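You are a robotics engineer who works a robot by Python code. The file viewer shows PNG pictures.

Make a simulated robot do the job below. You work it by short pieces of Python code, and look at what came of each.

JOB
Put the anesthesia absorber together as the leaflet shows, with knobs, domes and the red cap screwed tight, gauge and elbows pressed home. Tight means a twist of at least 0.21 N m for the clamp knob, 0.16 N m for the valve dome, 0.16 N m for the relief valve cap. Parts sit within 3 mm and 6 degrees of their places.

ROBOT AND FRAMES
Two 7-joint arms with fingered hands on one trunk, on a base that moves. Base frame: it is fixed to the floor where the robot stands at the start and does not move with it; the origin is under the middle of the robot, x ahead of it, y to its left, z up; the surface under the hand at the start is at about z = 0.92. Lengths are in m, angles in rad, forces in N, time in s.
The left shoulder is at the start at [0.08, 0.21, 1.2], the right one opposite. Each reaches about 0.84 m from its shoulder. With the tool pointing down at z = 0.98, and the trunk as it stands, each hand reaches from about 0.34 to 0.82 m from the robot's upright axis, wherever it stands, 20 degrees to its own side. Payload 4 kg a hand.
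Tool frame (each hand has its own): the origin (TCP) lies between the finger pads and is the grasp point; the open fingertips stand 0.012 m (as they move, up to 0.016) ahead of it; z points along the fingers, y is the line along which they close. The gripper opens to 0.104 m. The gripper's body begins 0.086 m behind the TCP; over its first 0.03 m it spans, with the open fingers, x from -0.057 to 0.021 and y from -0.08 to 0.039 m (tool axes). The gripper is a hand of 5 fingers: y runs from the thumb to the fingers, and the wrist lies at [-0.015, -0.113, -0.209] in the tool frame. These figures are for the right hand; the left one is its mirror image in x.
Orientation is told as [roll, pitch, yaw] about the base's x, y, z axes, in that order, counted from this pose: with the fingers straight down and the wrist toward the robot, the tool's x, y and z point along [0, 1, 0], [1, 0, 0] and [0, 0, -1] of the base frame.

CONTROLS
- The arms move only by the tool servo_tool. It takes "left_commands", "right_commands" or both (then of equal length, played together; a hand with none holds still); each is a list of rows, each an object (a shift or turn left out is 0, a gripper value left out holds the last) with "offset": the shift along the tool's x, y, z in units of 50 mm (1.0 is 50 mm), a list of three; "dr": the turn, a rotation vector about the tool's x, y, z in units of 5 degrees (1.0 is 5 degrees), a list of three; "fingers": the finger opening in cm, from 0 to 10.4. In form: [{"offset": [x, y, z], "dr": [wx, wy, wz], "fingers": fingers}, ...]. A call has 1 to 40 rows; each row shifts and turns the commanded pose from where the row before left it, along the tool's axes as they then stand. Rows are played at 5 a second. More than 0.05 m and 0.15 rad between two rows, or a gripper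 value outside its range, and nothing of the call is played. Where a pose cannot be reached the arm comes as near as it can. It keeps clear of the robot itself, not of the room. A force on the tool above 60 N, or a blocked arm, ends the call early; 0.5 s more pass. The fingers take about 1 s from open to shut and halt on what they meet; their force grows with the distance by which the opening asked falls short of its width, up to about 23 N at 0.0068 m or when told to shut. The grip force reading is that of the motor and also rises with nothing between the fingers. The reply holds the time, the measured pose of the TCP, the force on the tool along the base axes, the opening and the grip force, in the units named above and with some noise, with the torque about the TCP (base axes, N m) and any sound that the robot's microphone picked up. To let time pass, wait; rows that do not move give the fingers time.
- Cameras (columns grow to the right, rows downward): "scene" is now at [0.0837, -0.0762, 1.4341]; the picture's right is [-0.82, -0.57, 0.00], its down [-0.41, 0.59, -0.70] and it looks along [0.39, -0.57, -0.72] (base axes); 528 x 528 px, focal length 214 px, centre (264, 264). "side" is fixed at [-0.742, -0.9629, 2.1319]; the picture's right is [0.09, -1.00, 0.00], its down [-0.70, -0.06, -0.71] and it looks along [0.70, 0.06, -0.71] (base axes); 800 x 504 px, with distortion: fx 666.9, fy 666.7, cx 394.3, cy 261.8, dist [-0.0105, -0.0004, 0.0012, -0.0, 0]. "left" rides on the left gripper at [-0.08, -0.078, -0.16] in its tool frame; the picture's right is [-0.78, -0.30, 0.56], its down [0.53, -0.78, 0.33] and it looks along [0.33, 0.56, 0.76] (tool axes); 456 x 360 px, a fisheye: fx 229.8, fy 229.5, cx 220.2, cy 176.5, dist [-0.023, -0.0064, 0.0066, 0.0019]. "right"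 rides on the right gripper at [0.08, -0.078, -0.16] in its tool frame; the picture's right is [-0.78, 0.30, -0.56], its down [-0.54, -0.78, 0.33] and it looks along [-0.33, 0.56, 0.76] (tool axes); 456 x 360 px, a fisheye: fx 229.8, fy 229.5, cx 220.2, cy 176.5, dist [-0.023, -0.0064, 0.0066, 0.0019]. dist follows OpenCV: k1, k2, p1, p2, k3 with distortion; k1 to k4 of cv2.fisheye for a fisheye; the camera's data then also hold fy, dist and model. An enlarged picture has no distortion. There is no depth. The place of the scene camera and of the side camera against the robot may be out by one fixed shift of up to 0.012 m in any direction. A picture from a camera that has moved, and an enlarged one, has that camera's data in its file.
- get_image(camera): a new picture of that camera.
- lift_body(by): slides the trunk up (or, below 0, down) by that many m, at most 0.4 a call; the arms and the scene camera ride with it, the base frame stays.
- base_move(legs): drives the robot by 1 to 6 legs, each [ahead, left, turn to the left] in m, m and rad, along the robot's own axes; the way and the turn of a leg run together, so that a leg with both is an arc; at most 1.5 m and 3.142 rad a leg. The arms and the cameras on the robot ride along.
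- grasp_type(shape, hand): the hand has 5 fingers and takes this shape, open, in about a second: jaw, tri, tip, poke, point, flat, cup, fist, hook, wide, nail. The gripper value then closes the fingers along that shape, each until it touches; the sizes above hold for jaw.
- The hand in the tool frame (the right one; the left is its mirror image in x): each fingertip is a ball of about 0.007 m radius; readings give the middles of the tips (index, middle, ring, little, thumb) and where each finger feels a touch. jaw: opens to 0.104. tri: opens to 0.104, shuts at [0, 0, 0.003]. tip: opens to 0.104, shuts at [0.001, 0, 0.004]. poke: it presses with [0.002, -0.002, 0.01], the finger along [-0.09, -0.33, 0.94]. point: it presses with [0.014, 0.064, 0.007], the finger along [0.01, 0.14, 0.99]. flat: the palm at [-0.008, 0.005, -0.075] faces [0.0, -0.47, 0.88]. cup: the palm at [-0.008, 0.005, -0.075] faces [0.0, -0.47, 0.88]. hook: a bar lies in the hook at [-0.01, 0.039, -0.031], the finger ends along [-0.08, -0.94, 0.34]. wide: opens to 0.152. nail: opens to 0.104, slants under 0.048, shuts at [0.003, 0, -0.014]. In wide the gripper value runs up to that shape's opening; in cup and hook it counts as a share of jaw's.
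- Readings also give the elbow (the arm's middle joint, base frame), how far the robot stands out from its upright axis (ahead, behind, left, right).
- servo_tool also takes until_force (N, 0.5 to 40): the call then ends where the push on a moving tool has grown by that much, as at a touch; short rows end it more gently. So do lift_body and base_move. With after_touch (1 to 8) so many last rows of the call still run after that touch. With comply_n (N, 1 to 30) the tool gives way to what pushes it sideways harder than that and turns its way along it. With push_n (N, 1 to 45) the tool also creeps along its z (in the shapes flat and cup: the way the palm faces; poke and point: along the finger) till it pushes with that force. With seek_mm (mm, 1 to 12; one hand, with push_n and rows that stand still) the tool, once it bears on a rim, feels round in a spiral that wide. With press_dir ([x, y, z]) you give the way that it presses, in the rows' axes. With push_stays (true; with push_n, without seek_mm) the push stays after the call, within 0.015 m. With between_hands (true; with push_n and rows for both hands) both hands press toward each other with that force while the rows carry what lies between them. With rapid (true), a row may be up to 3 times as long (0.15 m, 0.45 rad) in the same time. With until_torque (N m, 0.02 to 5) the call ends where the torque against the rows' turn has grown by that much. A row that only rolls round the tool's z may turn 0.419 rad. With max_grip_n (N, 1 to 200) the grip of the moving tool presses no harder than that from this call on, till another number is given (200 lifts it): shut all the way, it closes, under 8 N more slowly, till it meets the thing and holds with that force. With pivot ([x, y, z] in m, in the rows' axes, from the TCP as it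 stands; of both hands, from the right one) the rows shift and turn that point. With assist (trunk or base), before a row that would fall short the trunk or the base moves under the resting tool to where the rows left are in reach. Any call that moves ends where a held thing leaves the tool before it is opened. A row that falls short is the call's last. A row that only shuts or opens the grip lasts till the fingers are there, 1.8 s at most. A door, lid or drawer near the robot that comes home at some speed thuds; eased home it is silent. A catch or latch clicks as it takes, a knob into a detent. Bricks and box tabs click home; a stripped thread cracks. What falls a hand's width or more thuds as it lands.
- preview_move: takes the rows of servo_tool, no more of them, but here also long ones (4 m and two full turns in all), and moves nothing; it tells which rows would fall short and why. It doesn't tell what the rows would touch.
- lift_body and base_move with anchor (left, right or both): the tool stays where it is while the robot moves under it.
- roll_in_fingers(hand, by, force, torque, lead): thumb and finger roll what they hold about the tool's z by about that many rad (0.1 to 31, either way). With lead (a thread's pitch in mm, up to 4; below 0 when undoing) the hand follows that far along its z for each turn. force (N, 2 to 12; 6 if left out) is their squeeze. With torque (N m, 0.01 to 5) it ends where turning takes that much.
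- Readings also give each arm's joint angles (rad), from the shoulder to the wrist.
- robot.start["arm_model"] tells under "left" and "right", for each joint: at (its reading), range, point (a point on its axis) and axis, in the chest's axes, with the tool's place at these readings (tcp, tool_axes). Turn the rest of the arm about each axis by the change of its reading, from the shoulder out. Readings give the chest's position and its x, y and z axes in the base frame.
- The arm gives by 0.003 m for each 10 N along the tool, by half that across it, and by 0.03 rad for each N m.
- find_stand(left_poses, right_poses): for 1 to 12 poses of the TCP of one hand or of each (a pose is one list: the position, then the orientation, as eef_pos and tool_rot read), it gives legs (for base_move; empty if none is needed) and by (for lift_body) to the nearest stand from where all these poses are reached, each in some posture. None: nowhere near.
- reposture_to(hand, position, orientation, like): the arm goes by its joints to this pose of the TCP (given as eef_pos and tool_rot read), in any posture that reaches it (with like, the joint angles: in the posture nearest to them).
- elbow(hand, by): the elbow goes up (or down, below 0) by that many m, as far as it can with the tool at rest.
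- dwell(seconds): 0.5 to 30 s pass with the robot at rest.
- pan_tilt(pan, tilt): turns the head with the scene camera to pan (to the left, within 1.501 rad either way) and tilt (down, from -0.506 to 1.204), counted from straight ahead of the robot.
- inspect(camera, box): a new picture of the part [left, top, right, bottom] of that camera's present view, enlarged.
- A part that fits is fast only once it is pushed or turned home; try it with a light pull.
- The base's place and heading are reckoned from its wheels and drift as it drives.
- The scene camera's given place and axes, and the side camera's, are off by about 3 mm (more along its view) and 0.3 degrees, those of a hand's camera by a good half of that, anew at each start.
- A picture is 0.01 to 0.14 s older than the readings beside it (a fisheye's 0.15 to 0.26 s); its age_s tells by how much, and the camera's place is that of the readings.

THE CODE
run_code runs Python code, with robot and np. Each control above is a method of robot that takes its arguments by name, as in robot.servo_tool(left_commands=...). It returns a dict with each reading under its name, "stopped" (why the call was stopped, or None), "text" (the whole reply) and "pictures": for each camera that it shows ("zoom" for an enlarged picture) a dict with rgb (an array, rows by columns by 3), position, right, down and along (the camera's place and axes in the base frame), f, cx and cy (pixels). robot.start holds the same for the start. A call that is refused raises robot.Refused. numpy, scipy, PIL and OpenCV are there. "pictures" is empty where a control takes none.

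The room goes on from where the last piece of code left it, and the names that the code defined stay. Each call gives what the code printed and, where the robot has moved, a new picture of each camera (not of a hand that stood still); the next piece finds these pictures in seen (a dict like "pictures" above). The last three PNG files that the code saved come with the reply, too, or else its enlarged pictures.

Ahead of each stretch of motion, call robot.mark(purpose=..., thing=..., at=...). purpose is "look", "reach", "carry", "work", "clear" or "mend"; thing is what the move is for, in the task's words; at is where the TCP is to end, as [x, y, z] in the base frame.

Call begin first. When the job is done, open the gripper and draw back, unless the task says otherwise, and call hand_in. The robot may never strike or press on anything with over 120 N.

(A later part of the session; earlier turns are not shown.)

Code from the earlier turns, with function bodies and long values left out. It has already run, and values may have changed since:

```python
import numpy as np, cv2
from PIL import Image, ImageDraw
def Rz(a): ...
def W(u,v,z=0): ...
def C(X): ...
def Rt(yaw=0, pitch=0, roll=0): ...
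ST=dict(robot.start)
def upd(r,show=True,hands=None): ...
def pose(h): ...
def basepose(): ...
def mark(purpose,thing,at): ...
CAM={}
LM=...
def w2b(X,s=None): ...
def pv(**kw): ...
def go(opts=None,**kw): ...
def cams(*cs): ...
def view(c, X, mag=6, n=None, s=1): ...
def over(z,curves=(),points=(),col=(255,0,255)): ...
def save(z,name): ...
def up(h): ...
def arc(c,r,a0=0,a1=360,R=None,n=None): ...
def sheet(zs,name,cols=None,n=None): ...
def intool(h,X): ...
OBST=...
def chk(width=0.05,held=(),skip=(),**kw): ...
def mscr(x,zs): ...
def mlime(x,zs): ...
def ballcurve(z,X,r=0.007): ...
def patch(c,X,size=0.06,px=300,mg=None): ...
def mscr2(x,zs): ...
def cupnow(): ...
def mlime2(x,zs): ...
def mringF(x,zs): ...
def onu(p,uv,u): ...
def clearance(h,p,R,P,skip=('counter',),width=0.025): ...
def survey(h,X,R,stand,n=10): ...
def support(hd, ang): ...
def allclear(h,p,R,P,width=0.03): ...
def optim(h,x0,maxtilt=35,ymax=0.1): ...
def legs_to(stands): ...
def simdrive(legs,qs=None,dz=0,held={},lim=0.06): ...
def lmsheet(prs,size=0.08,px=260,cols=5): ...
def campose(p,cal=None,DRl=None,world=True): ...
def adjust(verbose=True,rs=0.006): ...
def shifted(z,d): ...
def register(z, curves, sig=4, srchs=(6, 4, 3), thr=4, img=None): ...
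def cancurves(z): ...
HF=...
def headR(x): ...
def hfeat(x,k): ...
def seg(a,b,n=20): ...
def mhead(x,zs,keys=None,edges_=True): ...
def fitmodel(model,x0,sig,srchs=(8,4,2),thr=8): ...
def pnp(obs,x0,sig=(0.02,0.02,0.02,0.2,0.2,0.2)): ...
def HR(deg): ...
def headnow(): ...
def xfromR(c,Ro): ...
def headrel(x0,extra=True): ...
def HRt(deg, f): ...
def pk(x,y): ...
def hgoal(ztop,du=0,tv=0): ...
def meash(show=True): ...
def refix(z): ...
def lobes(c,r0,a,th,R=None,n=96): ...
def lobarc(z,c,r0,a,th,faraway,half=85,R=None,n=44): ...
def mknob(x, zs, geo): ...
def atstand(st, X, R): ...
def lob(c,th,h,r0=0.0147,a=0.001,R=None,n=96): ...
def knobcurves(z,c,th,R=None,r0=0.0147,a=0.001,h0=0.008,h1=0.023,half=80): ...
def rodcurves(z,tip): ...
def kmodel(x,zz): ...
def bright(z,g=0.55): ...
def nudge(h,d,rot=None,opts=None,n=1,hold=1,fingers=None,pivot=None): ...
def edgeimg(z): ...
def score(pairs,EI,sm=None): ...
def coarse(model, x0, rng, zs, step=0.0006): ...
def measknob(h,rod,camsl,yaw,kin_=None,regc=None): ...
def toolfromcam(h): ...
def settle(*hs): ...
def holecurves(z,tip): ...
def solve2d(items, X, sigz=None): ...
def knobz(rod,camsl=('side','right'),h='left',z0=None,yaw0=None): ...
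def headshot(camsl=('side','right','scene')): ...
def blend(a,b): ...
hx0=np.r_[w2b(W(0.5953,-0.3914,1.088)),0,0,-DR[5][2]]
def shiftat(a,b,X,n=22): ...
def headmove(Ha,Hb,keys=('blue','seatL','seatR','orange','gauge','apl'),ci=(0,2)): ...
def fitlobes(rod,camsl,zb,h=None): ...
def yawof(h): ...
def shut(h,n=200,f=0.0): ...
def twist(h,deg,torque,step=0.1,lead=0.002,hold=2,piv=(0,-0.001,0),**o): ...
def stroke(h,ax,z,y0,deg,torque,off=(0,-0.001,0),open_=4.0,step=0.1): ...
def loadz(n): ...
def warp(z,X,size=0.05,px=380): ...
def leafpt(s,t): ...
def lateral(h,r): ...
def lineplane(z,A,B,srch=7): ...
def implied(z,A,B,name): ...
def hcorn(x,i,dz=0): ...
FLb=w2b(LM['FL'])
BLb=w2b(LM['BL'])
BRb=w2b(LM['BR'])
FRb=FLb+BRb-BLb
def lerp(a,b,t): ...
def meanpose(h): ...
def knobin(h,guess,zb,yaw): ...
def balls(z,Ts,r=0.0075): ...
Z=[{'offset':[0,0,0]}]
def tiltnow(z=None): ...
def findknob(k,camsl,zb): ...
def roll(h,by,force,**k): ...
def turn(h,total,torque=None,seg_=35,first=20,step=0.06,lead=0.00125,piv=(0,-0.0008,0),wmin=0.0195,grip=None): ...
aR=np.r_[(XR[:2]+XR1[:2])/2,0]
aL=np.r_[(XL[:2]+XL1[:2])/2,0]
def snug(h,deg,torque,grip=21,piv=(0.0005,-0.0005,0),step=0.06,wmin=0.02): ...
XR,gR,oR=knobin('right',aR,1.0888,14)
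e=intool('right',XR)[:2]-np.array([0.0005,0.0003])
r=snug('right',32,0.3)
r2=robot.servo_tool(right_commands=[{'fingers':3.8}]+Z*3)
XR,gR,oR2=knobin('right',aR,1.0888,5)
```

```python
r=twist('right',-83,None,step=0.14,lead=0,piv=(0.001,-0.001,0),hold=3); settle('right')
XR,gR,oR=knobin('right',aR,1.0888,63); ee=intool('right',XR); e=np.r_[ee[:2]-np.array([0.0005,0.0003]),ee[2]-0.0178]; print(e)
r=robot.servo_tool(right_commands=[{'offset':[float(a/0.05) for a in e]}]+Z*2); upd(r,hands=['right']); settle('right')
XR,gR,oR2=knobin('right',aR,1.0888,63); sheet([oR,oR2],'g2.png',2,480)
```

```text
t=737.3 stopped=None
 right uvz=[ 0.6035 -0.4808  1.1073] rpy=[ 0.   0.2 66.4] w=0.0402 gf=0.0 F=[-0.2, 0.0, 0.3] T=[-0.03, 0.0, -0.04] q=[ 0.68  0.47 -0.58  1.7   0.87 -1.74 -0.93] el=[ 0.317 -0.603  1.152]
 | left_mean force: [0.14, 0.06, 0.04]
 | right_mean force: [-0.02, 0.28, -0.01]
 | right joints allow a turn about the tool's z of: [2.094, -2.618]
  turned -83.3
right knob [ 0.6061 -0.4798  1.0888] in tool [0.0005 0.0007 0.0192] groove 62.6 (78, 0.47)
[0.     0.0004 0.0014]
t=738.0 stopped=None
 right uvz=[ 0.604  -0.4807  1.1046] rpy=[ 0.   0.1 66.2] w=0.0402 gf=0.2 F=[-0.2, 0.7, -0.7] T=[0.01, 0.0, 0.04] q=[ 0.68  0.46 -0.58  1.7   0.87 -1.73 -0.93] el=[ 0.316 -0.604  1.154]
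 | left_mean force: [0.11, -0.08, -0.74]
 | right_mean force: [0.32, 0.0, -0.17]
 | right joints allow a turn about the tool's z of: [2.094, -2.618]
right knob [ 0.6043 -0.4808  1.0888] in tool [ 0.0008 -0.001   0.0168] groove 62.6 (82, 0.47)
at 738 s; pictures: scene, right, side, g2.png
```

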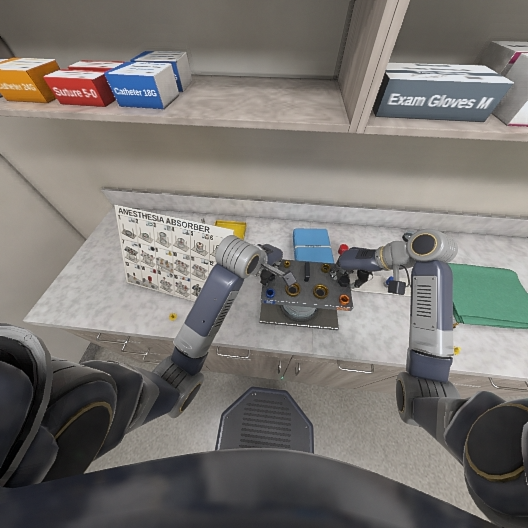

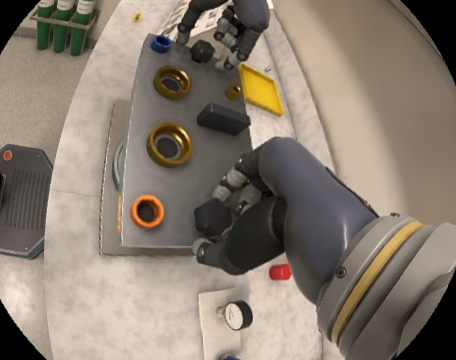

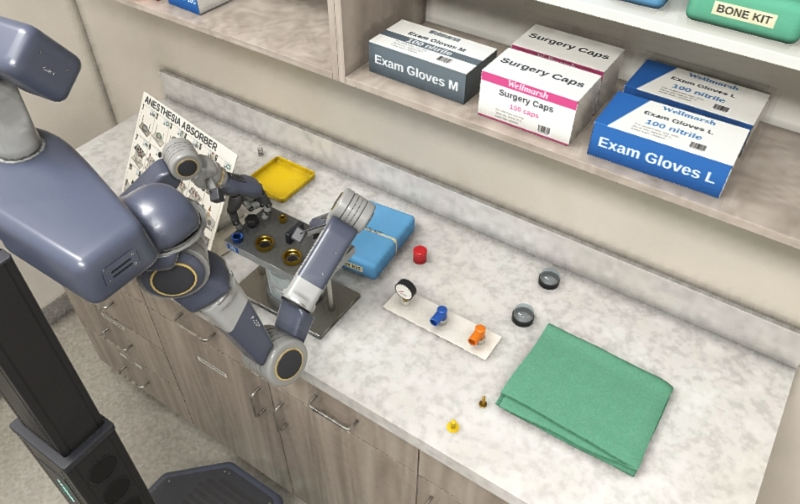

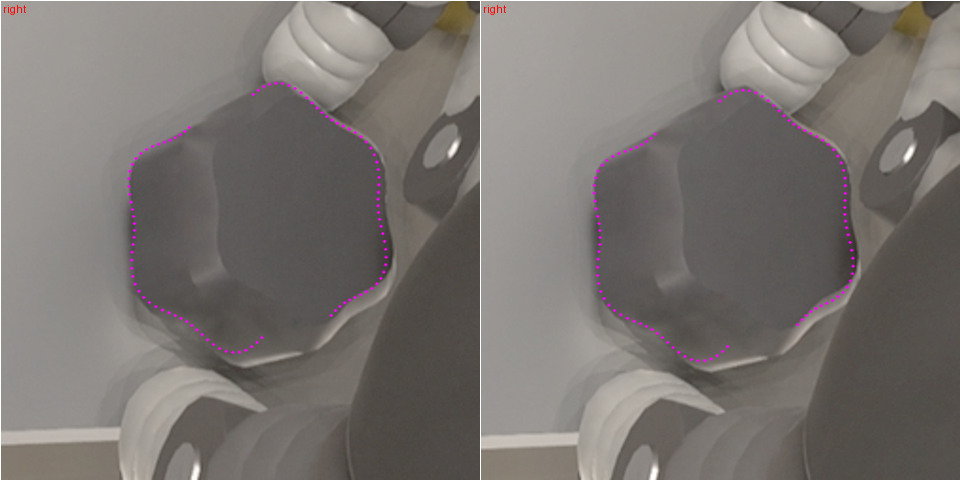

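```python
def tighten(h,ax,zb,g0,total,torque,grip=23,piv=(0.0005,-0.0003,0),segs=(30,20,20,20,20,20),step=0.06,maxlag=23):
    r=robot.servo_tool(**{h+'_commands':[{'fingers':0.0}]+Z*3},max_grip_n=grip); upd(r,show=False); F=lateral(h,r); T0=r[h+'_wrist_torque'][2]
    print('grip',F.round(1),r[h+'_gripper_width'],r[h+'_gripper_force'],r[h+'_wrist_torque'],C(r[h+'_eef_pos'])); os_=[]; g=g0; done=0
    if np.hypot(*F[:2])>3.5 or abs(T0)>0.12 or r[h+'_gripper_width']<0.0195: print('not steady'); return r,os_
    for d in segs:
        n=int(np.ceil(np.radians(d)/step)); a=np.radians(d)/n
        rows=[{'offset':[0,0,0.00125*a/2/np.pi/0.05],'dr':[0,0,float(a/np.radians(5))]} for i in range(n)]
        r=robot.servo_tool(**{h+'_commands':rows},pivot=list(piv),until_torque=float(np.clip(torque-T0,0.06,0.4))); upd(r,show=False); done+=d
        T0=r[h+'_wrist_torque'][2]; F=pose(h)[1].T@np.array(r[h+'_wrist_force']); tp=np.array(r[h+'_fingertips'])
        print('yaw %.1f Tz %.2f F'%(yawof(h),T0),F.round(1),'w',r[h+'_gripper_width'],'gf',r[h+'_gripper_force'],tp[0],tp[4],r['stopped'])
        if r['stopped'] or np.hypot(*F[:2])>5.5 or r[h+'_gripper_width']<0.0195 or done>=total: break
        settle(h); X,g,o=knobin(h,ax,zb,yawof(h)+14); os_.append(o)
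        if g-yawof(h)>maxlag: print('lag'); break
    return r,os_
r,os_=tighten('right',aR,1.0888,62.6,90,0.3)
r2=robot.servo_tool(right_commands=[{'fingers':3.8}]+Z*3); upd(r2,hands=['right']); settle('right')
XR,gR,oR2=findknob(aR,('right',),1.0888); sheet(os_+oR2,'g2.png',3,480)
```

```text
grip [-0.7 -0.2 -0. ] 0.0263 17.0 [0.02, 0.01, 0.05] [ 0.6042 -0.481   1.1047]
yaw 39.1 Tz 0.29 F [-1.8 -1.   0.3] w 0.0244 gf 22.9 [0.0029 0.0195 0.0039] [ 0.0003 -0.0205  0.0028] stopped in row 9 (right hand): the torque grew by the amount asked; the commanded pose is now the measured one
t=744.6 stopped=None
 right uvz=[ 0.6041 -0.4812  1.1053] rpy=[ 0.2  0.1 38.8] w=0.0385 gf=0.1 F=[0.0, -0.5, 0.0] T=[-0.02, -0.01, 0.02] q=[ 0.66  0.3  -0.56  1.89  0.57 -1.6  -0.54] el=[ 0.285 -0.573  1.141]
 | left_mean force: [-0.06, -0.01, -0.04]
 | right_mean force: [0.06, -0.53, -0.13]
 | right joints allow a turn about the tool's z of: [1.745, -3.142]
('right',) knob [ 0.6042 -0.4808  1.0888] groove -6.4 [75, 60, 75]
at 745 s; pictures: scene, right, side, g2.png
```

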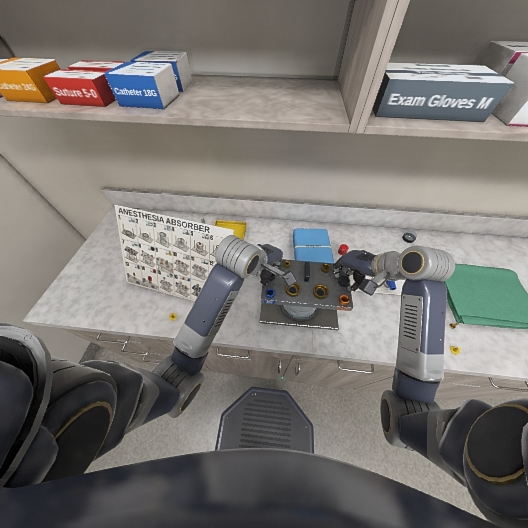

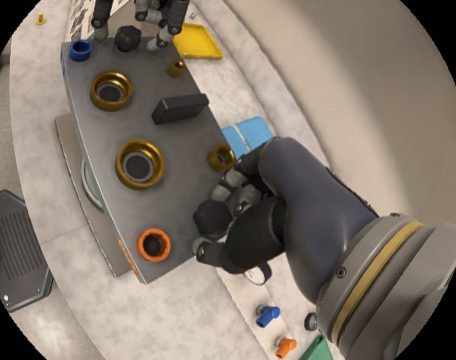

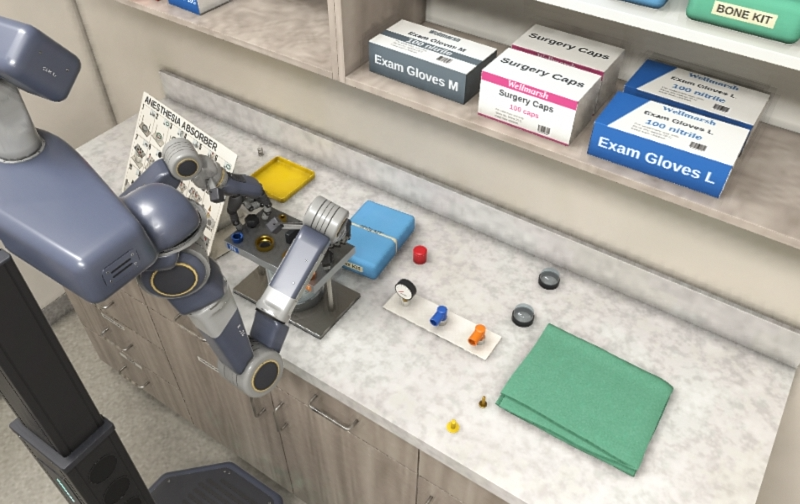

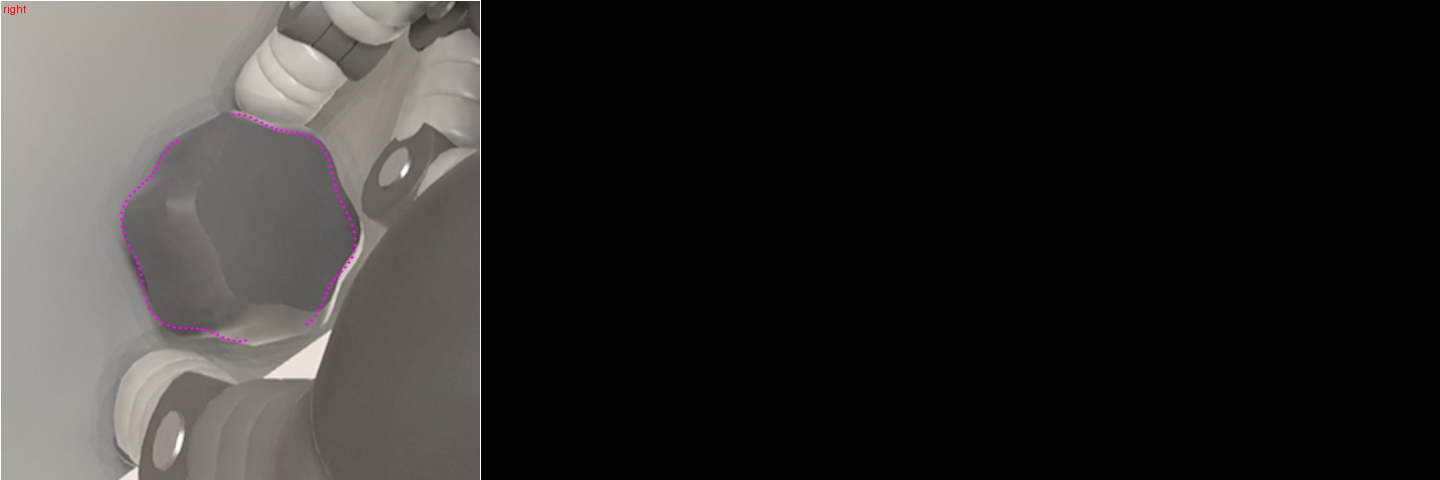

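```python
settle('left'); XL,gL,oL=knobin('left',aL,1.089,-22); ee=intool('left',XL); e=np.r_[ee[:2]-np.array([0.0003,-0.0004]),0]; print(e)
mark('work','clamp knob',pose('left')[0])
if np.hypot(*e[:2])>0.0007:
    r=robot.servo_tool(left_commands=[{'offset':[float(a/0.05) for a in e]}]); upd(r,show=False)
r,os_=tighten('left',aL,1.089,gL,70,0.3,piv=(-0.0003,-0.0008,0),segs=(26,15,15,15))
r2=robot.servo_tool(left_commands=[{'fingers':3.8}]+Z*3); upd(r2,hands=['left']); settle('left')
XL,gL,oL2=findknob(aL,('left','side'),1.089); sheet([oL]+os_+oL2,'g2.png',3,480)
```

```text
left knob [ 0.5922 -0.2668  1.089 ] in tool [-0.0005 -0.0006  0.0191] groove -19.1 (80, 0.41)
[-0.0008 -0.0002  0.    ]
grip [-0.1 -1.1  0. ] 0.0239 23.0 [0.0, -0.03, 0.05] [ 0.5937 -0.2661  1.1067]
yaw -48.1 Tz 0.11 F [-4.4 -4.1  0.7] w 0.0252 gf 22.7 [-0.0057  0.0169  0.003 ] [-0.0025 -0.0202  0.0037] None
t=752.3 stopped=None
 left uvz=[ 0.593  -0.2679  1.1077] rpy=[  0.2   0.1 -48.2] w=0.0401 gf=0.0 F=[-0.5, -0.5, 0.5] T=[-0.03, 0.01, 0.03] q=[-0.03  0.34 -0.28  1.81  0.41 -1.56 -0.44] el=[ 0.295 -0.097  1.138]
 | left_mean force: [-1.01, 0.93, 0.1]
 | right_mean force: [0.03, 0.13, -0.08]
 | left joints allow a turn about the tool's z of: [3.142, -3.84]
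('left', 'side') knob [ 0.594  -0.2649  1.089 ] groove -19.0 [124, 165, 169]
at 752 s; pictures: scene, left, side, g2.png
```

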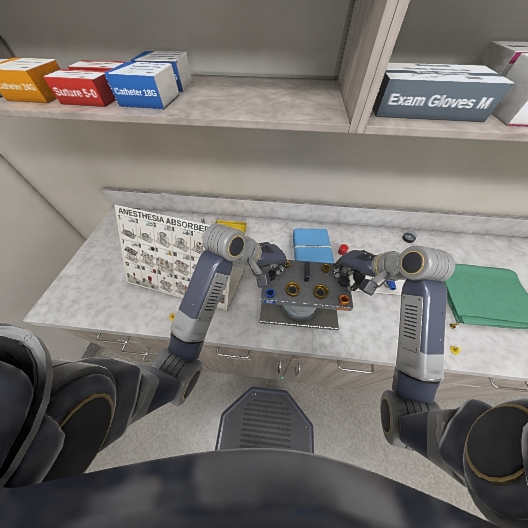

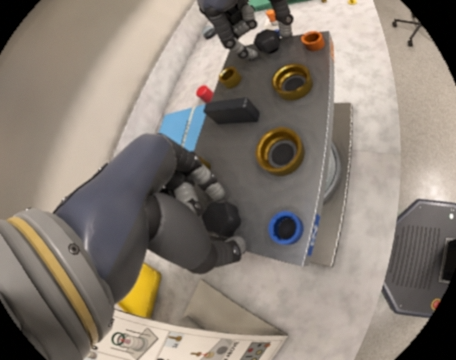

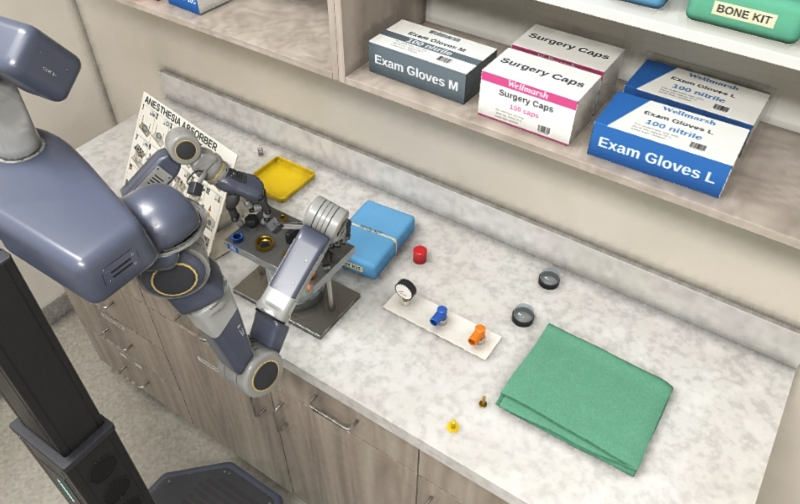

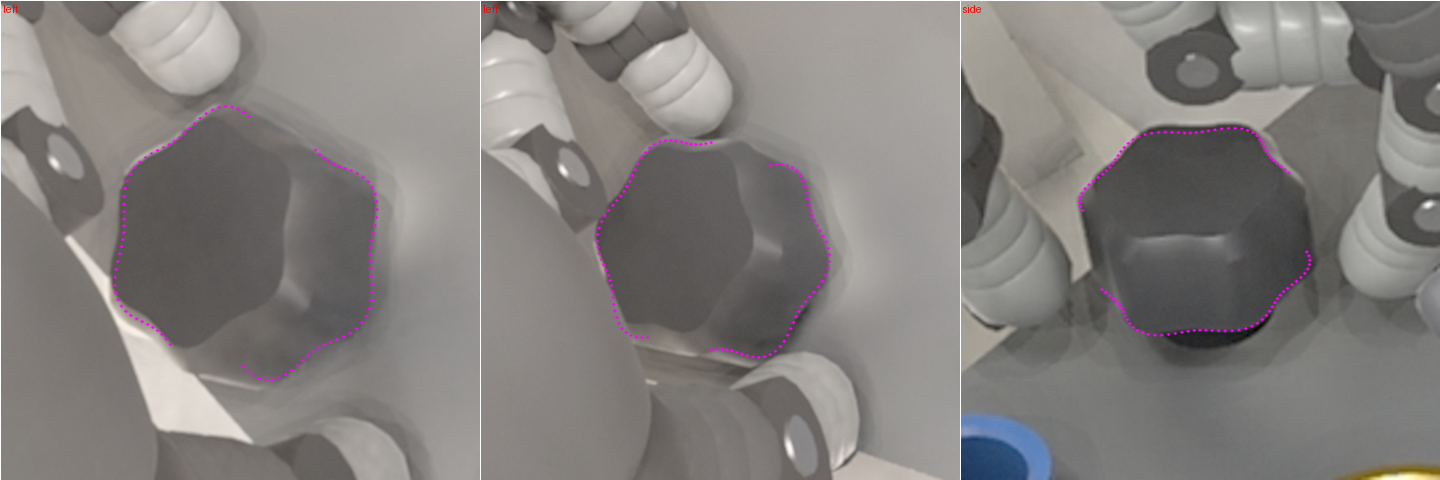

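```python
cams()
xn=np.r_[(XL[:2]+XR[:2])/2,1.0888,np.radians([0.1,0.0,2.6])]
Hs=[patch(c,xn[:3],0.32,520) for c in('side','scene')]
xn,q=fitmodel(lambda x:mhead(x,Hs,keys=['seatL','seatR','blue','orange','gauge']),xn,[0.002]*3+[0.003,0.003,0.02],srchs=(6,3,2),thr=5); print(C(xn[:3]),np.degrees(xn[3:]),q)
dB=xn[:3]-hx0[:3]; dB[2]=0; RB=Rz(xn[5]-np.radians(1.7))
def bpt(P): return RB@(P-np.r_[hx0[:2],0])+np.r_[xn[:2],0]
outs=[]
for c,X_,mg in (('side',xn[:3],5.5),('side',xn[:3]+W(0,-0.05,-0.15),5),('scene',xn[:3]-up(0.03),4.6),('left',xn[:3],2),('right',xn[:3],2)):
    zb=bright(view(c,X_,mg)); pts=[]
    for nm,(i,j) in {'h-front':(0,1),'h-back':(3,2),'h-left':(0,3),'h-right':(1,2)}.items():
        a,b=hcorn(xn,i),hcorn(xn,j)
        try: pts+=list(implied(zb,lerp(a,b,0.03),lerp(a,b,0.97),nm))
        except Exception as e: pass
    for nm,(a,b) in {'b-front':(FLb,FRb),'b-right':(FRb,BRb),'b-left':(FLb,BLb)}.items():
        try: pts+=list(implied(zb,lerp(bpt(a),bpt(b),0.04),lerp(bpt(a),bpt(b),0.96),nm))
        except Exception as e: pass
    im=zb['rgb'].copy()
    for p_ in pts: cv2.circle(im,(int(p_[0]),int(p_[1])),1,(255,0,255),-1)
    outs.append(Image.fromarray(im))
M=Image.new('RGB',(1600,1040))
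for im,o in zip(outs,[(0,0),(800,0),(0,510),(530,510),(1000,510)]): M.paste(im,o)
M.save('a.png')
```

```text
[ 0.5993 -0.3739  1.0885] [0.1706 0.167  2.4653] (444, 0.56)
side   h-front    n=39 len=525 yaw 2.21  sens 0.68
side   h-back     n=34 len=494 yaw 2.19  sens 0.83
side   h-left     n=31 len=278 yaw 2.29  sens 0.91
side   h-right    n=60 len=301 yaw 2.35  sens 0.65
b-front none
b-right none
side   b-left     n=36 len=173 yaw 2.51  sens 0.79
side   h-front    n=32 len=417 yaw 2.24  sens 0.68
h-back none
h-left none
side   h-right    n=60 len=274 yaw 2.35  sens 0.65
side   b-front    n=36 len=455 yaw 2.52  sens 0.59
b-right none
side   b-left     n=37 len=162 yaw 2.53  sens 0.79
scene  h-front    n=33 len=397 yaw 2.28  sens 0.49
scene  h-back     n=37 len=215 yaw 2.29  sens 0.76
scene  h-left     n=16 len=151 yaw 2.63  sens 0.06
scene  h-right    n=26 len=168 yaw 2.68  sens -0.41
scene  b-front    n=41 len=334 yaw 2.57  sens 0.37
scene  b-right    n=26 len=78 yaw 2.71  sens -0.32
scene  b-left     n=25 len=75 yaw 2.46  sens 0.06
left   h-front    n=24 len=136 yaw 2.22  sens 0.24
left   h-back     n=33 len=200 yaw 2.00  sens 1.09
h-left none
left   h-right    n=24 len=153 yaw 2.44  sens -1.39
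left   b-front    n=33 len=136 yaw 2.63  sens 0.11
left   b-right    n=16 len=105 yaw -2.40  sens -0.72
b-left none
right  h-front    n=35 len=226 yaw 2.42  sens 0.19
right  h-back     n=39 len=210 yaw 2.35  sens 1.03
right  h-left     n=20 len=174 yaw 2.41  sens 1.23
right  h-right    n=6 len=24 yaw -0.56  sens -0.19
right  b-front    n=48 len=179 yaw 2.68  sens 0.09
right  b-right    n=7 len=25 yaw 1.79  sens -0.12
right  b-left     n=14 len=114 yaw 3.80  sens 0.66
at 752 s; pictures: a.png
```

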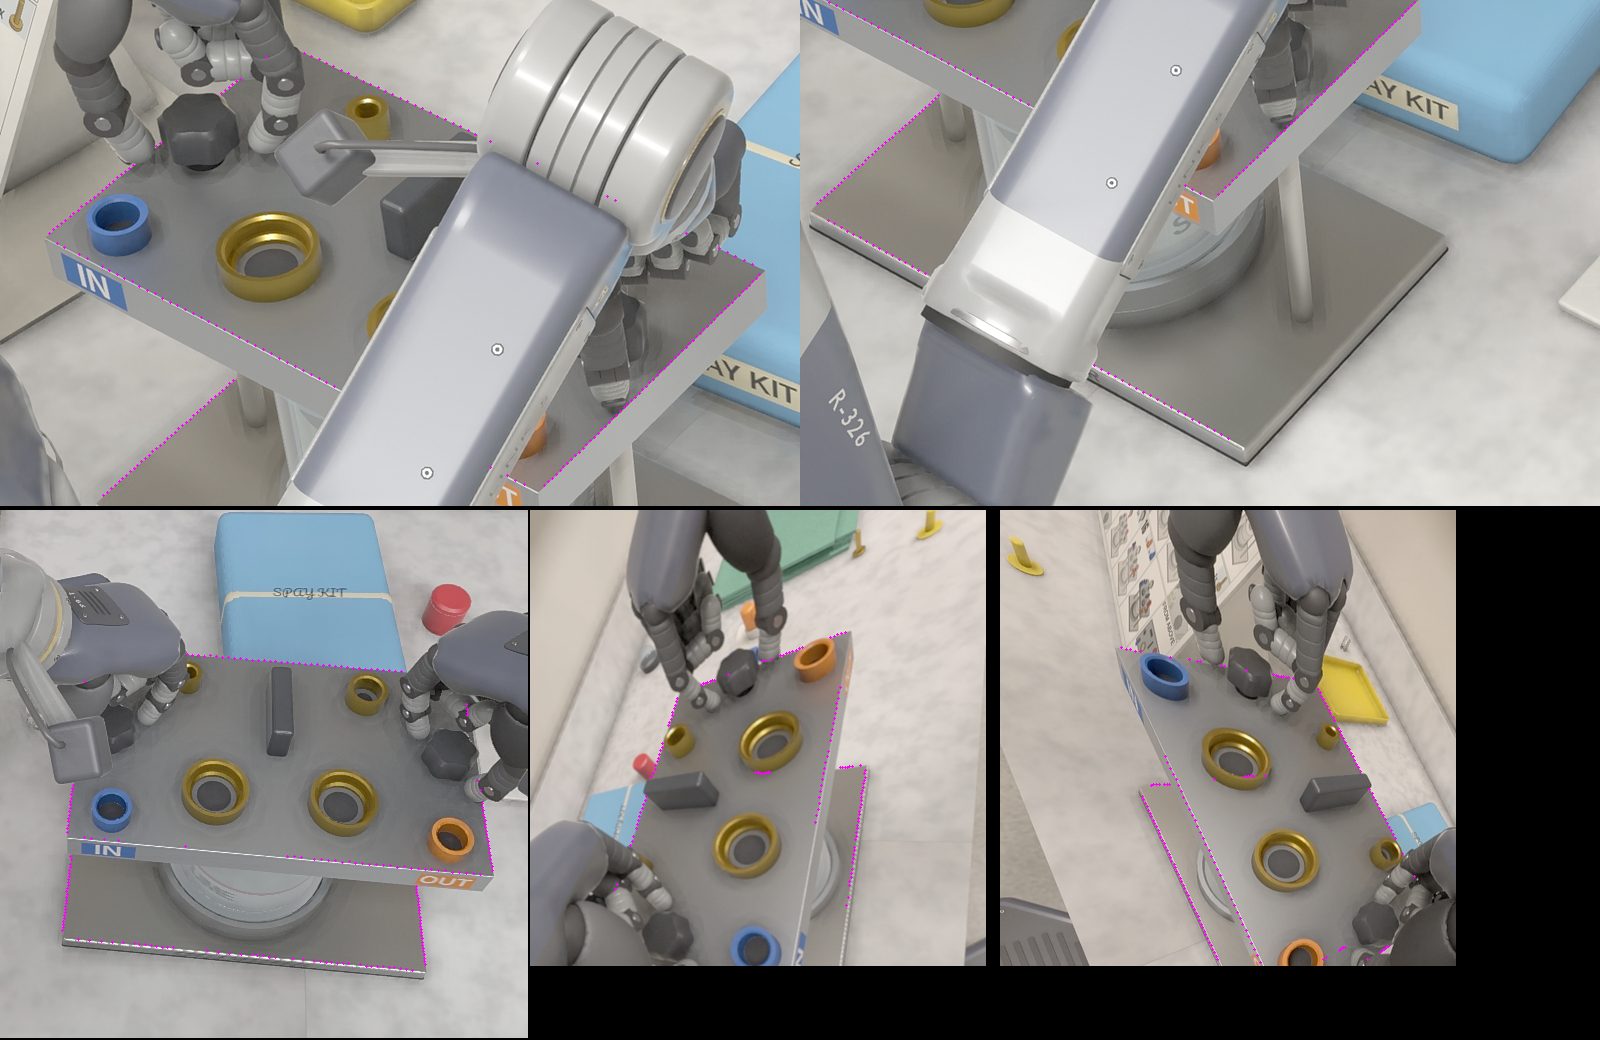

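```python
print(xn, HF)
print({k:np.round(w2b(v),4).tolist() for k,v in LM.items()})
```

```text
[ 0.3399 -0.6192  1.0885  0.003   0.0029  0.043 ] {'seatL': (-0.03988, -0.0373875, 0.0115, 0.0212, 0.0175), 'seatR': (0.03988, -0.0373875, 0.0115, 0.0212, 0.0175), 'apl': (0.060019399999999994, 0.0482548, 0.015, 0.0129, 0.0096), 'gauge': (-0.0601191, 0.048653600000000005, 0.0125, 0.0095, 0.0058), 'blue': (-0.1044856, -0.056829000000000005, 0.011, 0.0131, 0.0099), 'orange': (0.1044856, -0.056829000000000005, 0.011, 0.0131, 0.0099), 'holeL': (-0.10817449999999999, 0.0, 0, 0.0059, 0.0059), 'holeR': (0.10817449999999999, 0.0, 0, 0.0059, 0.0059)}
{'rodL': [0.3861, -0.5312, 1.1048], 'rodR': [0.2863, -0.7225, 1.1049], 'FL': [0.3281, -0.4721, 0.9291], 'BR': [0.3441, -0.7823, 0.9291], 'yB': [0.0153, -1.0164, 0.9414], 'red': [0.494, -0.9062, 0.9543], 'BL': [0.4675, -0.5451, 0.9291], 'yA': [0.4597, -0.1863, 0.9414], 'cup': [0.3366, -0.6269, 0.943], 'hub': [0.6715, -0.6384, 1.011], 'stem': [-0.0773, -1.2211, 1.0171], 'cage1': [0.5289, -0.5228, 0.941], 'cage2': [0.5252, -0.6036, 0.9411], 'spring': [0.8907, -0.3841, 0.9407], 'ringB': [0.8853, -0.2514, 0.926], 'lTL': [0.7847, -0.1277, 1.183], 'lBL': [0.6681, -0.0352, 0.922], 'lBR': [0.4181, -0.368, 0.922], 'lTR': [0.5302, -0.4607, 1.1828]}
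at 752 s; pictures: none, as the robot has not moved
```

```python
t=open('/workdir/runs/start0/lib.py').read()
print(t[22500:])
cams()
a=view('scene',w2b(W(0.65,0.06,1.05)),2.5); 
save(CAM['scene'],'g1.png'); save(CAM['side'],'g2.png'); save(a,'g3.png')
```

```text
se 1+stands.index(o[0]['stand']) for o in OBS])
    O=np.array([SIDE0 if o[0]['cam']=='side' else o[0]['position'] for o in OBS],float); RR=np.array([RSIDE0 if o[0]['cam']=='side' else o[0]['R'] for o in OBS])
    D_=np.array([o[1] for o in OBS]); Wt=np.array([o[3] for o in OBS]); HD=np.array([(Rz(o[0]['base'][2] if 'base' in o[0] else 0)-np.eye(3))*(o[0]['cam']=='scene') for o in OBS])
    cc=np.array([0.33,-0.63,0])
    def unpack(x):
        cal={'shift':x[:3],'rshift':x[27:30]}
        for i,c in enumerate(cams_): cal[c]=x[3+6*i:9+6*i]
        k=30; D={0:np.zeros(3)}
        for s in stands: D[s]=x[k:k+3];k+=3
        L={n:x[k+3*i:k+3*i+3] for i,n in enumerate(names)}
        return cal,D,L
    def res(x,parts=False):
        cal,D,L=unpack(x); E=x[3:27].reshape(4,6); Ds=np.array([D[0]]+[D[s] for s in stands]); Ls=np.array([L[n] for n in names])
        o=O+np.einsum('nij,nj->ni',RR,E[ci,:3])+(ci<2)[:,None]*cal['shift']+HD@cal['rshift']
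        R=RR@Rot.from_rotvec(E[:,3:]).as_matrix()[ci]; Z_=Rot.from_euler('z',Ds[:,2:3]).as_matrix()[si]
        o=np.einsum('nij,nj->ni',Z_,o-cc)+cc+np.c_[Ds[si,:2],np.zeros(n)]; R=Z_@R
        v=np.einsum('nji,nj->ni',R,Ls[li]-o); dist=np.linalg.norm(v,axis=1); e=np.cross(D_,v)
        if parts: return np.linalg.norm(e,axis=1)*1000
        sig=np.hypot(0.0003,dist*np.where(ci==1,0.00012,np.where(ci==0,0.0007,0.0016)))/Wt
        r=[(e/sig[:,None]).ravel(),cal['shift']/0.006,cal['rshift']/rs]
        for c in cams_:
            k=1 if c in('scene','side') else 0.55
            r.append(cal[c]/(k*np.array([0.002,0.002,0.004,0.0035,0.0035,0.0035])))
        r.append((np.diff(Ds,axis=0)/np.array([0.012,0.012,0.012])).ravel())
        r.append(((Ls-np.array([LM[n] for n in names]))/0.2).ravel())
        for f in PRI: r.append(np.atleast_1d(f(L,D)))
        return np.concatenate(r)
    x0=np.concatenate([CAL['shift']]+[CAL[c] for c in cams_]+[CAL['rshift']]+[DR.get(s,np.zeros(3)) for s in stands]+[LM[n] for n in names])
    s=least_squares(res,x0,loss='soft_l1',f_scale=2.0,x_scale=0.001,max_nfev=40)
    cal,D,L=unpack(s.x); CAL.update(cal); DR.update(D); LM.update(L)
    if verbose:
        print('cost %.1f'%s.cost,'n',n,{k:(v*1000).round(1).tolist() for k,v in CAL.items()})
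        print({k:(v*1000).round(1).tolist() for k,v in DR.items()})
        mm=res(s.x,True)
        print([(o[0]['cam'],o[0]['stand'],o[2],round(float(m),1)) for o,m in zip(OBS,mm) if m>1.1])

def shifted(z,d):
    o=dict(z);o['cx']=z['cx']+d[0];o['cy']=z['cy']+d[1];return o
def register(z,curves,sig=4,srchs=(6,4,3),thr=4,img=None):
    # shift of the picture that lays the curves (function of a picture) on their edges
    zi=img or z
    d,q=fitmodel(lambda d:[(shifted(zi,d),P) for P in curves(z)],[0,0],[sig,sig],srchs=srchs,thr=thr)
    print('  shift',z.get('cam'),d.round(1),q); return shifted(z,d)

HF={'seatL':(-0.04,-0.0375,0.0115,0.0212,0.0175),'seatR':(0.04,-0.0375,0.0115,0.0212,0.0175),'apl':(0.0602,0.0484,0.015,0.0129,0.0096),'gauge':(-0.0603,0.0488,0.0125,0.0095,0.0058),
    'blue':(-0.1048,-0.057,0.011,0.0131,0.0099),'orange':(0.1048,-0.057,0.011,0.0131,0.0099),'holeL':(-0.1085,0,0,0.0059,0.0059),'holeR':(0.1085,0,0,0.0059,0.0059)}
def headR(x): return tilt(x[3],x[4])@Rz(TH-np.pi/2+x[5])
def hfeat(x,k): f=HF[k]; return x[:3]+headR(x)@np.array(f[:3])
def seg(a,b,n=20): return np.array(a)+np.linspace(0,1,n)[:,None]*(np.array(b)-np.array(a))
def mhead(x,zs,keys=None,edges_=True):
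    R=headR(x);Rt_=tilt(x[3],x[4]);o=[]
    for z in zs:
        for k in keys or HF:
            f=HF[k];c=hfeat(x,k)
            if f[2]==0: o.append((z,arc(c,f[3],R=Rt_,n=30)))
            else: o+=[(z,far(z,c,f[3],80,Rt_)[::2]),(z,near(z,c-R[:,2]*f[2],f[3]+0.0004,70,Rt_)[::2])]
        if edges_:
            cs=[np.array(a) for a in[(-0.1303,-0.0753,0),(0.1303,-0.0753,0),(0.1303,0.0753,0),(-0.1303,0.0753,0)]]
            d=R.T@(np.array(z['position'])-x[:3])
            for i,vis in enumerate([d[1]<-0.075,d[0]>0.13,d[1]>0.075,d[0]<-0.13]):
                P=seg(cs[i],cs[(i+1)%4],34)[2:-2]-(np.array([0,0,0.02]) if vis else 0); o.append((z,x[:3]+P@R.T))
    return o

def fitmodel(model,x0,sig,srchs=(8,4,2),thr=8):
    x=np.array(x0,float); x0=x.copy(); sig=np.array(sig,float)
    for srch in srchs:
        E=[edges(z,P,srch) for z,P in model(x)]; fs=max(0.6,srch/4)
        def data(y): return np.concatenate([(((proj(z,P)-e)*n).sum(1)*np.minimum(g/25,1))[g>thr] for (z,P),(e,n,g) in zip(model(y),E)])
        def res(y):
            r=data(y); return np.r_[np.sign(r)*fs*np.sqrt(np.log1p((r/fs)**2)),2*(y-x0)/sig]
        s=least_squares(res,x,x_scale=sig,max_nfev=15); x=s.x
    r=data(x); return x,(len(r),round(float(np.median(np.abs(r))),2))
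at 752 s; pictures: g1.png, g2.png, g3.png
```

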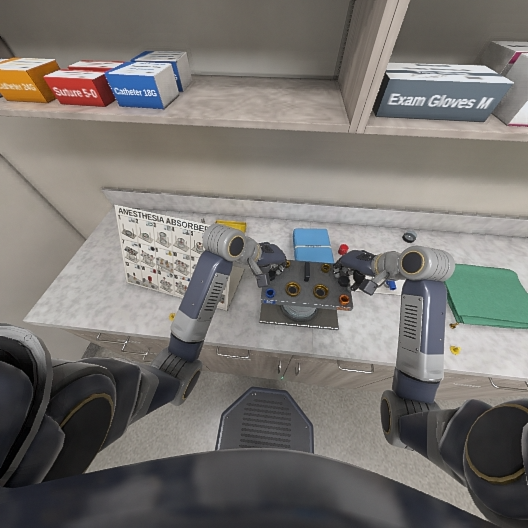

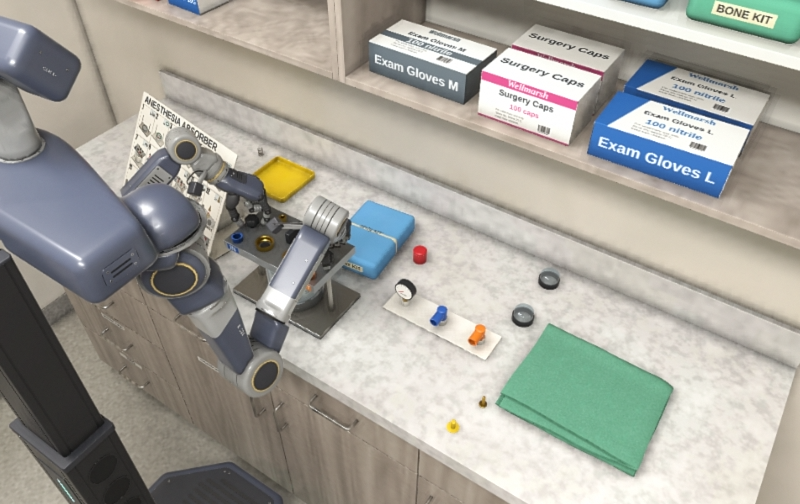

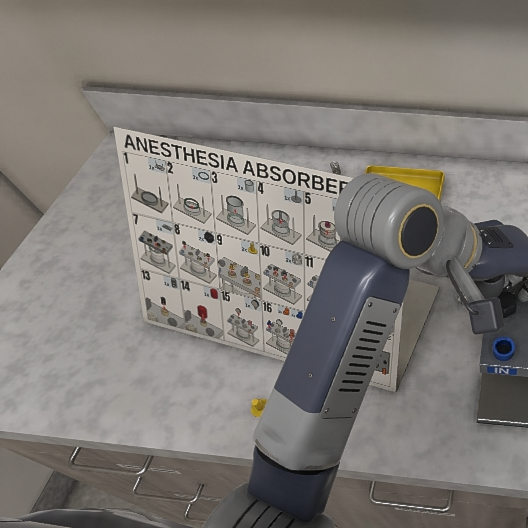

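```python
settle('left','right')
yA=w2b(LM['yA']); yB=w2b(LM['yB']); print(C(yA),C(yB), basepose())
for h in('left','right'): print(h,C(pose(h)[0]),yawof(h),ST[h+'_joint angles'])
print(OBST.keys())
pl_,pr_=pose('left'),pose('right')
for yl,yr in[(0,0),(20,-20),(35,-35),(-20,20)]:
    print('--',yl,yr)
    L=[(pl_[0]+up(0.04),pl_[1]),(W(0.50,-0.16,1.15),Rt(-25)),(yA+up(0.05),Rt(yl)),(yA+up(0.0),Rt(yl))]
    R=[(pr_[0]+up(0.04),pr_[1]),(W(0.53,-0.62,1.14),Rt(20)),(yB+up(0.05),Rt(yr)),(yB+up(0.0),Rt(yr))]
    chk(left=L,right=R,width=0.035,skip=('rodL','rodR'))
    pv(left=L,right=R)
```

```text
[0.492  0.0624 0.9414] [ 0.5104 -0.8791  0.9414] (array([ 0.137 , -0.3149]), np.float64(2.463718519062539), 1.4294)
left [ 0.5934 -0.2676  1.1074] -48.24304635001531 [-0.033, 0.34, -0.283, 1.81, 0.41, -1.555, -0.436]
right [ 0.6054 -0.4808  1.106 ] 38.78924273035673 [0.665, 0.302, -0.567, 1.888, 0.567, -1.599, -0.538]
dict_keys(['counter', 'shelf', 'wall', 'wall2', 'rodL', 'rodR', 'leaflet', 'spay', 'gauge', 'canister', 'strut', 'leftwall', 'head', 'fin'])
-- 0 0
left rows 16 ikerr 0.0000 q_end [ 0.51 -0.13  0.24  1.7   0.52 -1.13 -0.89] elbow [ 0.166 -0.134  1.134] q6min -1.77 {('head', 'knuckle'): (0.024, 0), ('head', 'finger'): (-0.005, 0), ('head', 'thumb'): (-0.004, 0), ('counter', 'finger'): (0.01, 16), ('counter', 'thumb'): (0.01, 16)}
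right rows 16 ikerr 0.0000 q_end [ 1.27  0.44 -0.12  1.08  0.66 -1.26 -1.23] elbow [ 0.265 -0.624  1.151] q6min -1.83 {('canister', 'finger'): (0.034, 0), ('head', 'knuckle'): (0.023, 0), ('head', 'finger'): (-0.006, 0), ('head', 'thumb'): (-0.006, 0), ('counter', 'finger'): (0.01, 16), ('counter', 'thumb'): (0.01, 16)}
16 rows: every row is in reach
left fingertips at the last pose, as now bent (base frame): [[0.483, -0.199, 0.938], [0.461, -0.178, 0.989], [0.466, -0.161, 0.998], [0.471, -0.15, 1.004], [0.437, -0.173, 0.939]]
right fingertips at the last pose, as now bent (base frame): [[0.038, -1.029, 0.936], [0.006, -1.022, 0.988], [-0.004, -1.035, 0.995], [-0.01, -1.044, 1.002], [-0.009, -1.003, 0.937]]
-- 20 -20
left rows 16 ikerr 0.0000 q_end [ 0.46 -0.22  0.15  1.77  0.25 -0.94 -0.37] elbow [ 0.14  -0.143  1.141] q6min -1.77 {('head', 'knuckle'): (0.024, 0), ('head', 'finger'): (-0.005, 0), ('head', 'thumb'): (-0.004, 0), ('counter', 'finger'): (0.01, 16), ('counter', 'thumb'): (0.01, 16)}
right rows 16 ikerr 0.0000 q_end [ 1.23  0.32 -0.12  1.24  0.51 -1.09 -0.85] elbow [ 0.257 -0.59   1.139] q6min -1.83 {('canister', 'finger'): (0.034, 0), ('head', 'knuckle'): (0.023, 0), ('head', 'finger'): (-0.006, 0), ('head', 'thumb'): (-0.006, 0), ('counter', 'finger'): (0.01, 16), ('counter', 'thumb'): (0.01, 16)}
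16 rows: every row is in reach
left fingertips at the last pose, as now bent (base frame): [[0.486, -0.191, 0.938], [0.458, -0.178, 0.989], [0.457, -0.161, 0.998], [0.458, -0.149, 1.004], [0.434, -0.182, 0.939]]
right fingertips at the last pose, as now bent (base frame): [[0.032, -1.036, 0.937], [0.005, -1.019, 0.989], [-0.009, -1.027, 0.996], [-0.018, -1.034, 1.003], [-0.003, -0.996, 0.937]]
-- 35 -35
left rows 17 ikerr 0.0000 q_end [ 0.44 -0.25  0.06  1.79 -0.05 -0.9   0.1 ] elbow [ 0.132 -0.143  1.143] q6min -1.77 {('head', 'knuckle'): (0.024, 0), ('head', 'finger'): (-0.005, 0), ('head', 'thumb'): (-0.004, 0), ('counter', 'finger'): (0.01, 17), ('counter', 'thumb'): (0.01, 17)}
right rows 17 ikerr 0.0000 q_end [ 1.19  0.25 -0.13  1.32  0.32 -0.99 -0.5 ] elbow [ 0.251 -0.571  1.135] q6min -1.83 {('canister', 'finger'): (0.034, 0), ('head', 'knuckle'): (0.023, 0), ('head', 'finger'): (-0.006, 0), ('head', 'thumb'): (-0.006, 0), ('counter', 'finger'): (0.01, 17), ('counter', 'thumb'): (0.01, 17)}
17 rows: every row is in reach
left fingertips at the last pose, as now bent (base frame): [[0.486, -0.184, 0.938], [0.456, -0.179, 0.989], [0.451, -0.162, 0.998], [0.449, -0.151, 1.004], [0.434, -0.189, 0.939]]
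right fingertips at the last pose, as now bent (base frame): [[0.027, -1.04, 0.936], [0.005, -1.017, 0.988], [-0.011, -1.021, 0.995], [-0.021, -1.025, 1.002], [0.003, -0.992, 0.937]]
-- -20 20
left rows 16 ikerr 0.0000 q_end [ 0.55 -0.    0.28  1.59  0.61 -1.38 -1.28] elbow [ 0.199 -0.116  1.129] q6min -1.77 {('head', 'knuckle'): (0.024, 0), ('head', 'finger'): (-0.005, 0), ('head', 'thumb'): (-0.004, 0), ('counter', 'finger'): (0.01, 16), ('counter', 'thumb'): (0.01, 16), ('leaflet', 'knuckle'): (0.033, 16)}
right rows 16 ikerr 0.0000 q_end [ 1.29  0.59 -0.16  0.87  0.74 -1.42 -1.56] elbow [ 0.276 -0.663  1.17 ] q6min -1.83 {('canister', 'finger'): (0.034, 0), ('head', 'knuckle'): (0.023, 0), ('head', 'finger'): (-0.006, 0), ('head', 'thumb'): (-0.006, 0), ('counter', 'finger'): (0.01, 16), ('counter', 'thumb'): (0.01, 16)}
16 rows: every row is in reach
left fingertips at the last pose, as now bent (base frame): [[0.477, -0.206, 0.938], [0.464, -0.178, 0.989], [0.475, -0.165, 0.998], [0.483, -0.156, 1.004], [0.443, -0.166, 0.939]]
right fingertips at the last pose, as now bent (base frame): [[0.04, -1.02, 0.936], [0.009, -1.025, 0.988], [0.003, -1.04, 0.995], [0.0, -1.051, 1.002], [-0.012, -1.012, 0.937]]
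at 752 s; pictures: scene, side
```

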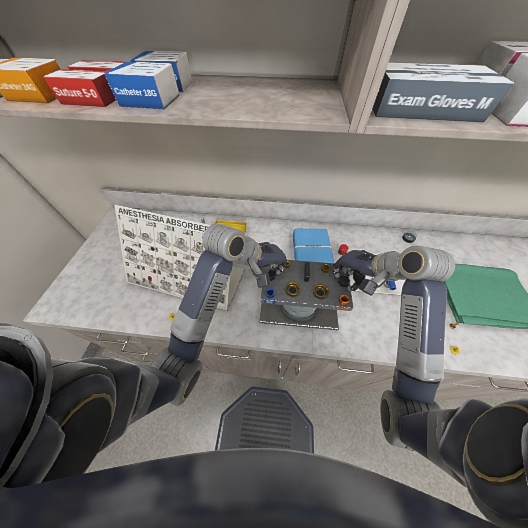

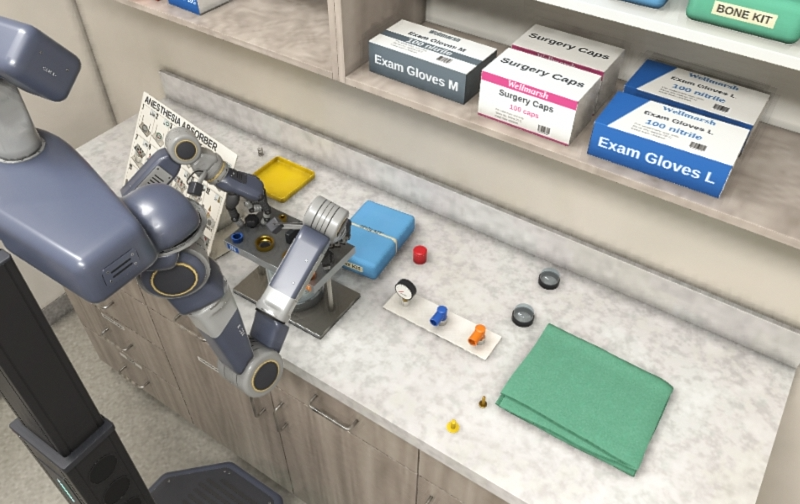

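```python
L=[(pl_[0]+up(0.05),pl_[1]),(W(0.50,-0.16,1.14),Rt(-25)),(yA+up(0.07),Rt(10)),(yA+up(0.022),Rt(10))]
R=[(pr_[0]+up(0.05),pr_[1]),(W(0.53,-0.62,1.14),Rt(20)),(yB+up(0.07),Rt(-20)),(yB+up(0.022),Rt(-20))]
chk(left=L,right=R,width=0.04,skip=('rodL','rodR','head','counter'))
mark('reach','yellow valve discs',yA)
r=go(left=L,right=R,hold=3)
settle('left','right'); cams()
zs=[patch('left',yA,0.09,400),patch('scene',yA,0.09,400),patch('right',yB,0.09,400),patch('scene',yB,0.09,400),patch('side',yB,0.09,400)]
ms=sheet([over(z,[arc(X-up(0.021),0.0135),arc(X,0.00465)]) for z,X in zip(zs,[yA,yA,yB,yB,yB])],'g2.png',3,400)
```

```text
left rows 16 ikerr 0.0000 q_end [ 0.48 -0.17  0.2   1.81  0.39 -1.09 -0.62] elbow [ 0.153 -0.139  1.137] q6min -1.76 {}
right rows 16 ikerr 0.0000 q_end [ 1.24  0.33 -0.12  1.3   0.49 -1.16 -0.81] elbow [ 0.257 -0.592  1.14 ] q6min -1.84 {('canister', 'finger'): (0.033, 0)}
t=756.2 stopped=None
 left uvz=[0.4911 0.0618 0.964 ] rpy=[0.1 0.2 9.9] w=0.04 gf=0.0 F=[0.0, -0.3, -0.2] T=[-0.02, 0.0, -0.01] q=[ 0.47 -0.18  0.23  1.8   0.4  -1.09 -0.64] el=[ 0.154 -0.14   1.138]
 right uvz=[ 0.5095 -0.8796  0.9628] rpy=[ -0.2   0.1 -19.7] w=0.0385 gf=0.1 F=[-0.2, -0.5, 0.0] T=[0.0, -0.01, -0.01] q=[ 1.22  0.32 -0.11  1.3   0.49 -1.15 -0.82] el=[ 0.256 -0.59   1.136]
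 | left_mean force: [0.19, 0.16, -0.24]
 | right_mean force: [0.14, -0.1, -0.11]
 | left joints allow a turn about the tool's z of: [3.491, -2.269]
 | right joints allow a turn about the tool's z of: [2.967, -1.571]
   left err uvz mm [-0.9 -0.6  0.6] deg [ 0.03  0.18 -0.15]
   right err uvz mm [-0.8 -0.5 -0.6] deg [-0.2   0.13  0.29]
at 756 s; pictures: scene, right, left, side, g2.png
```

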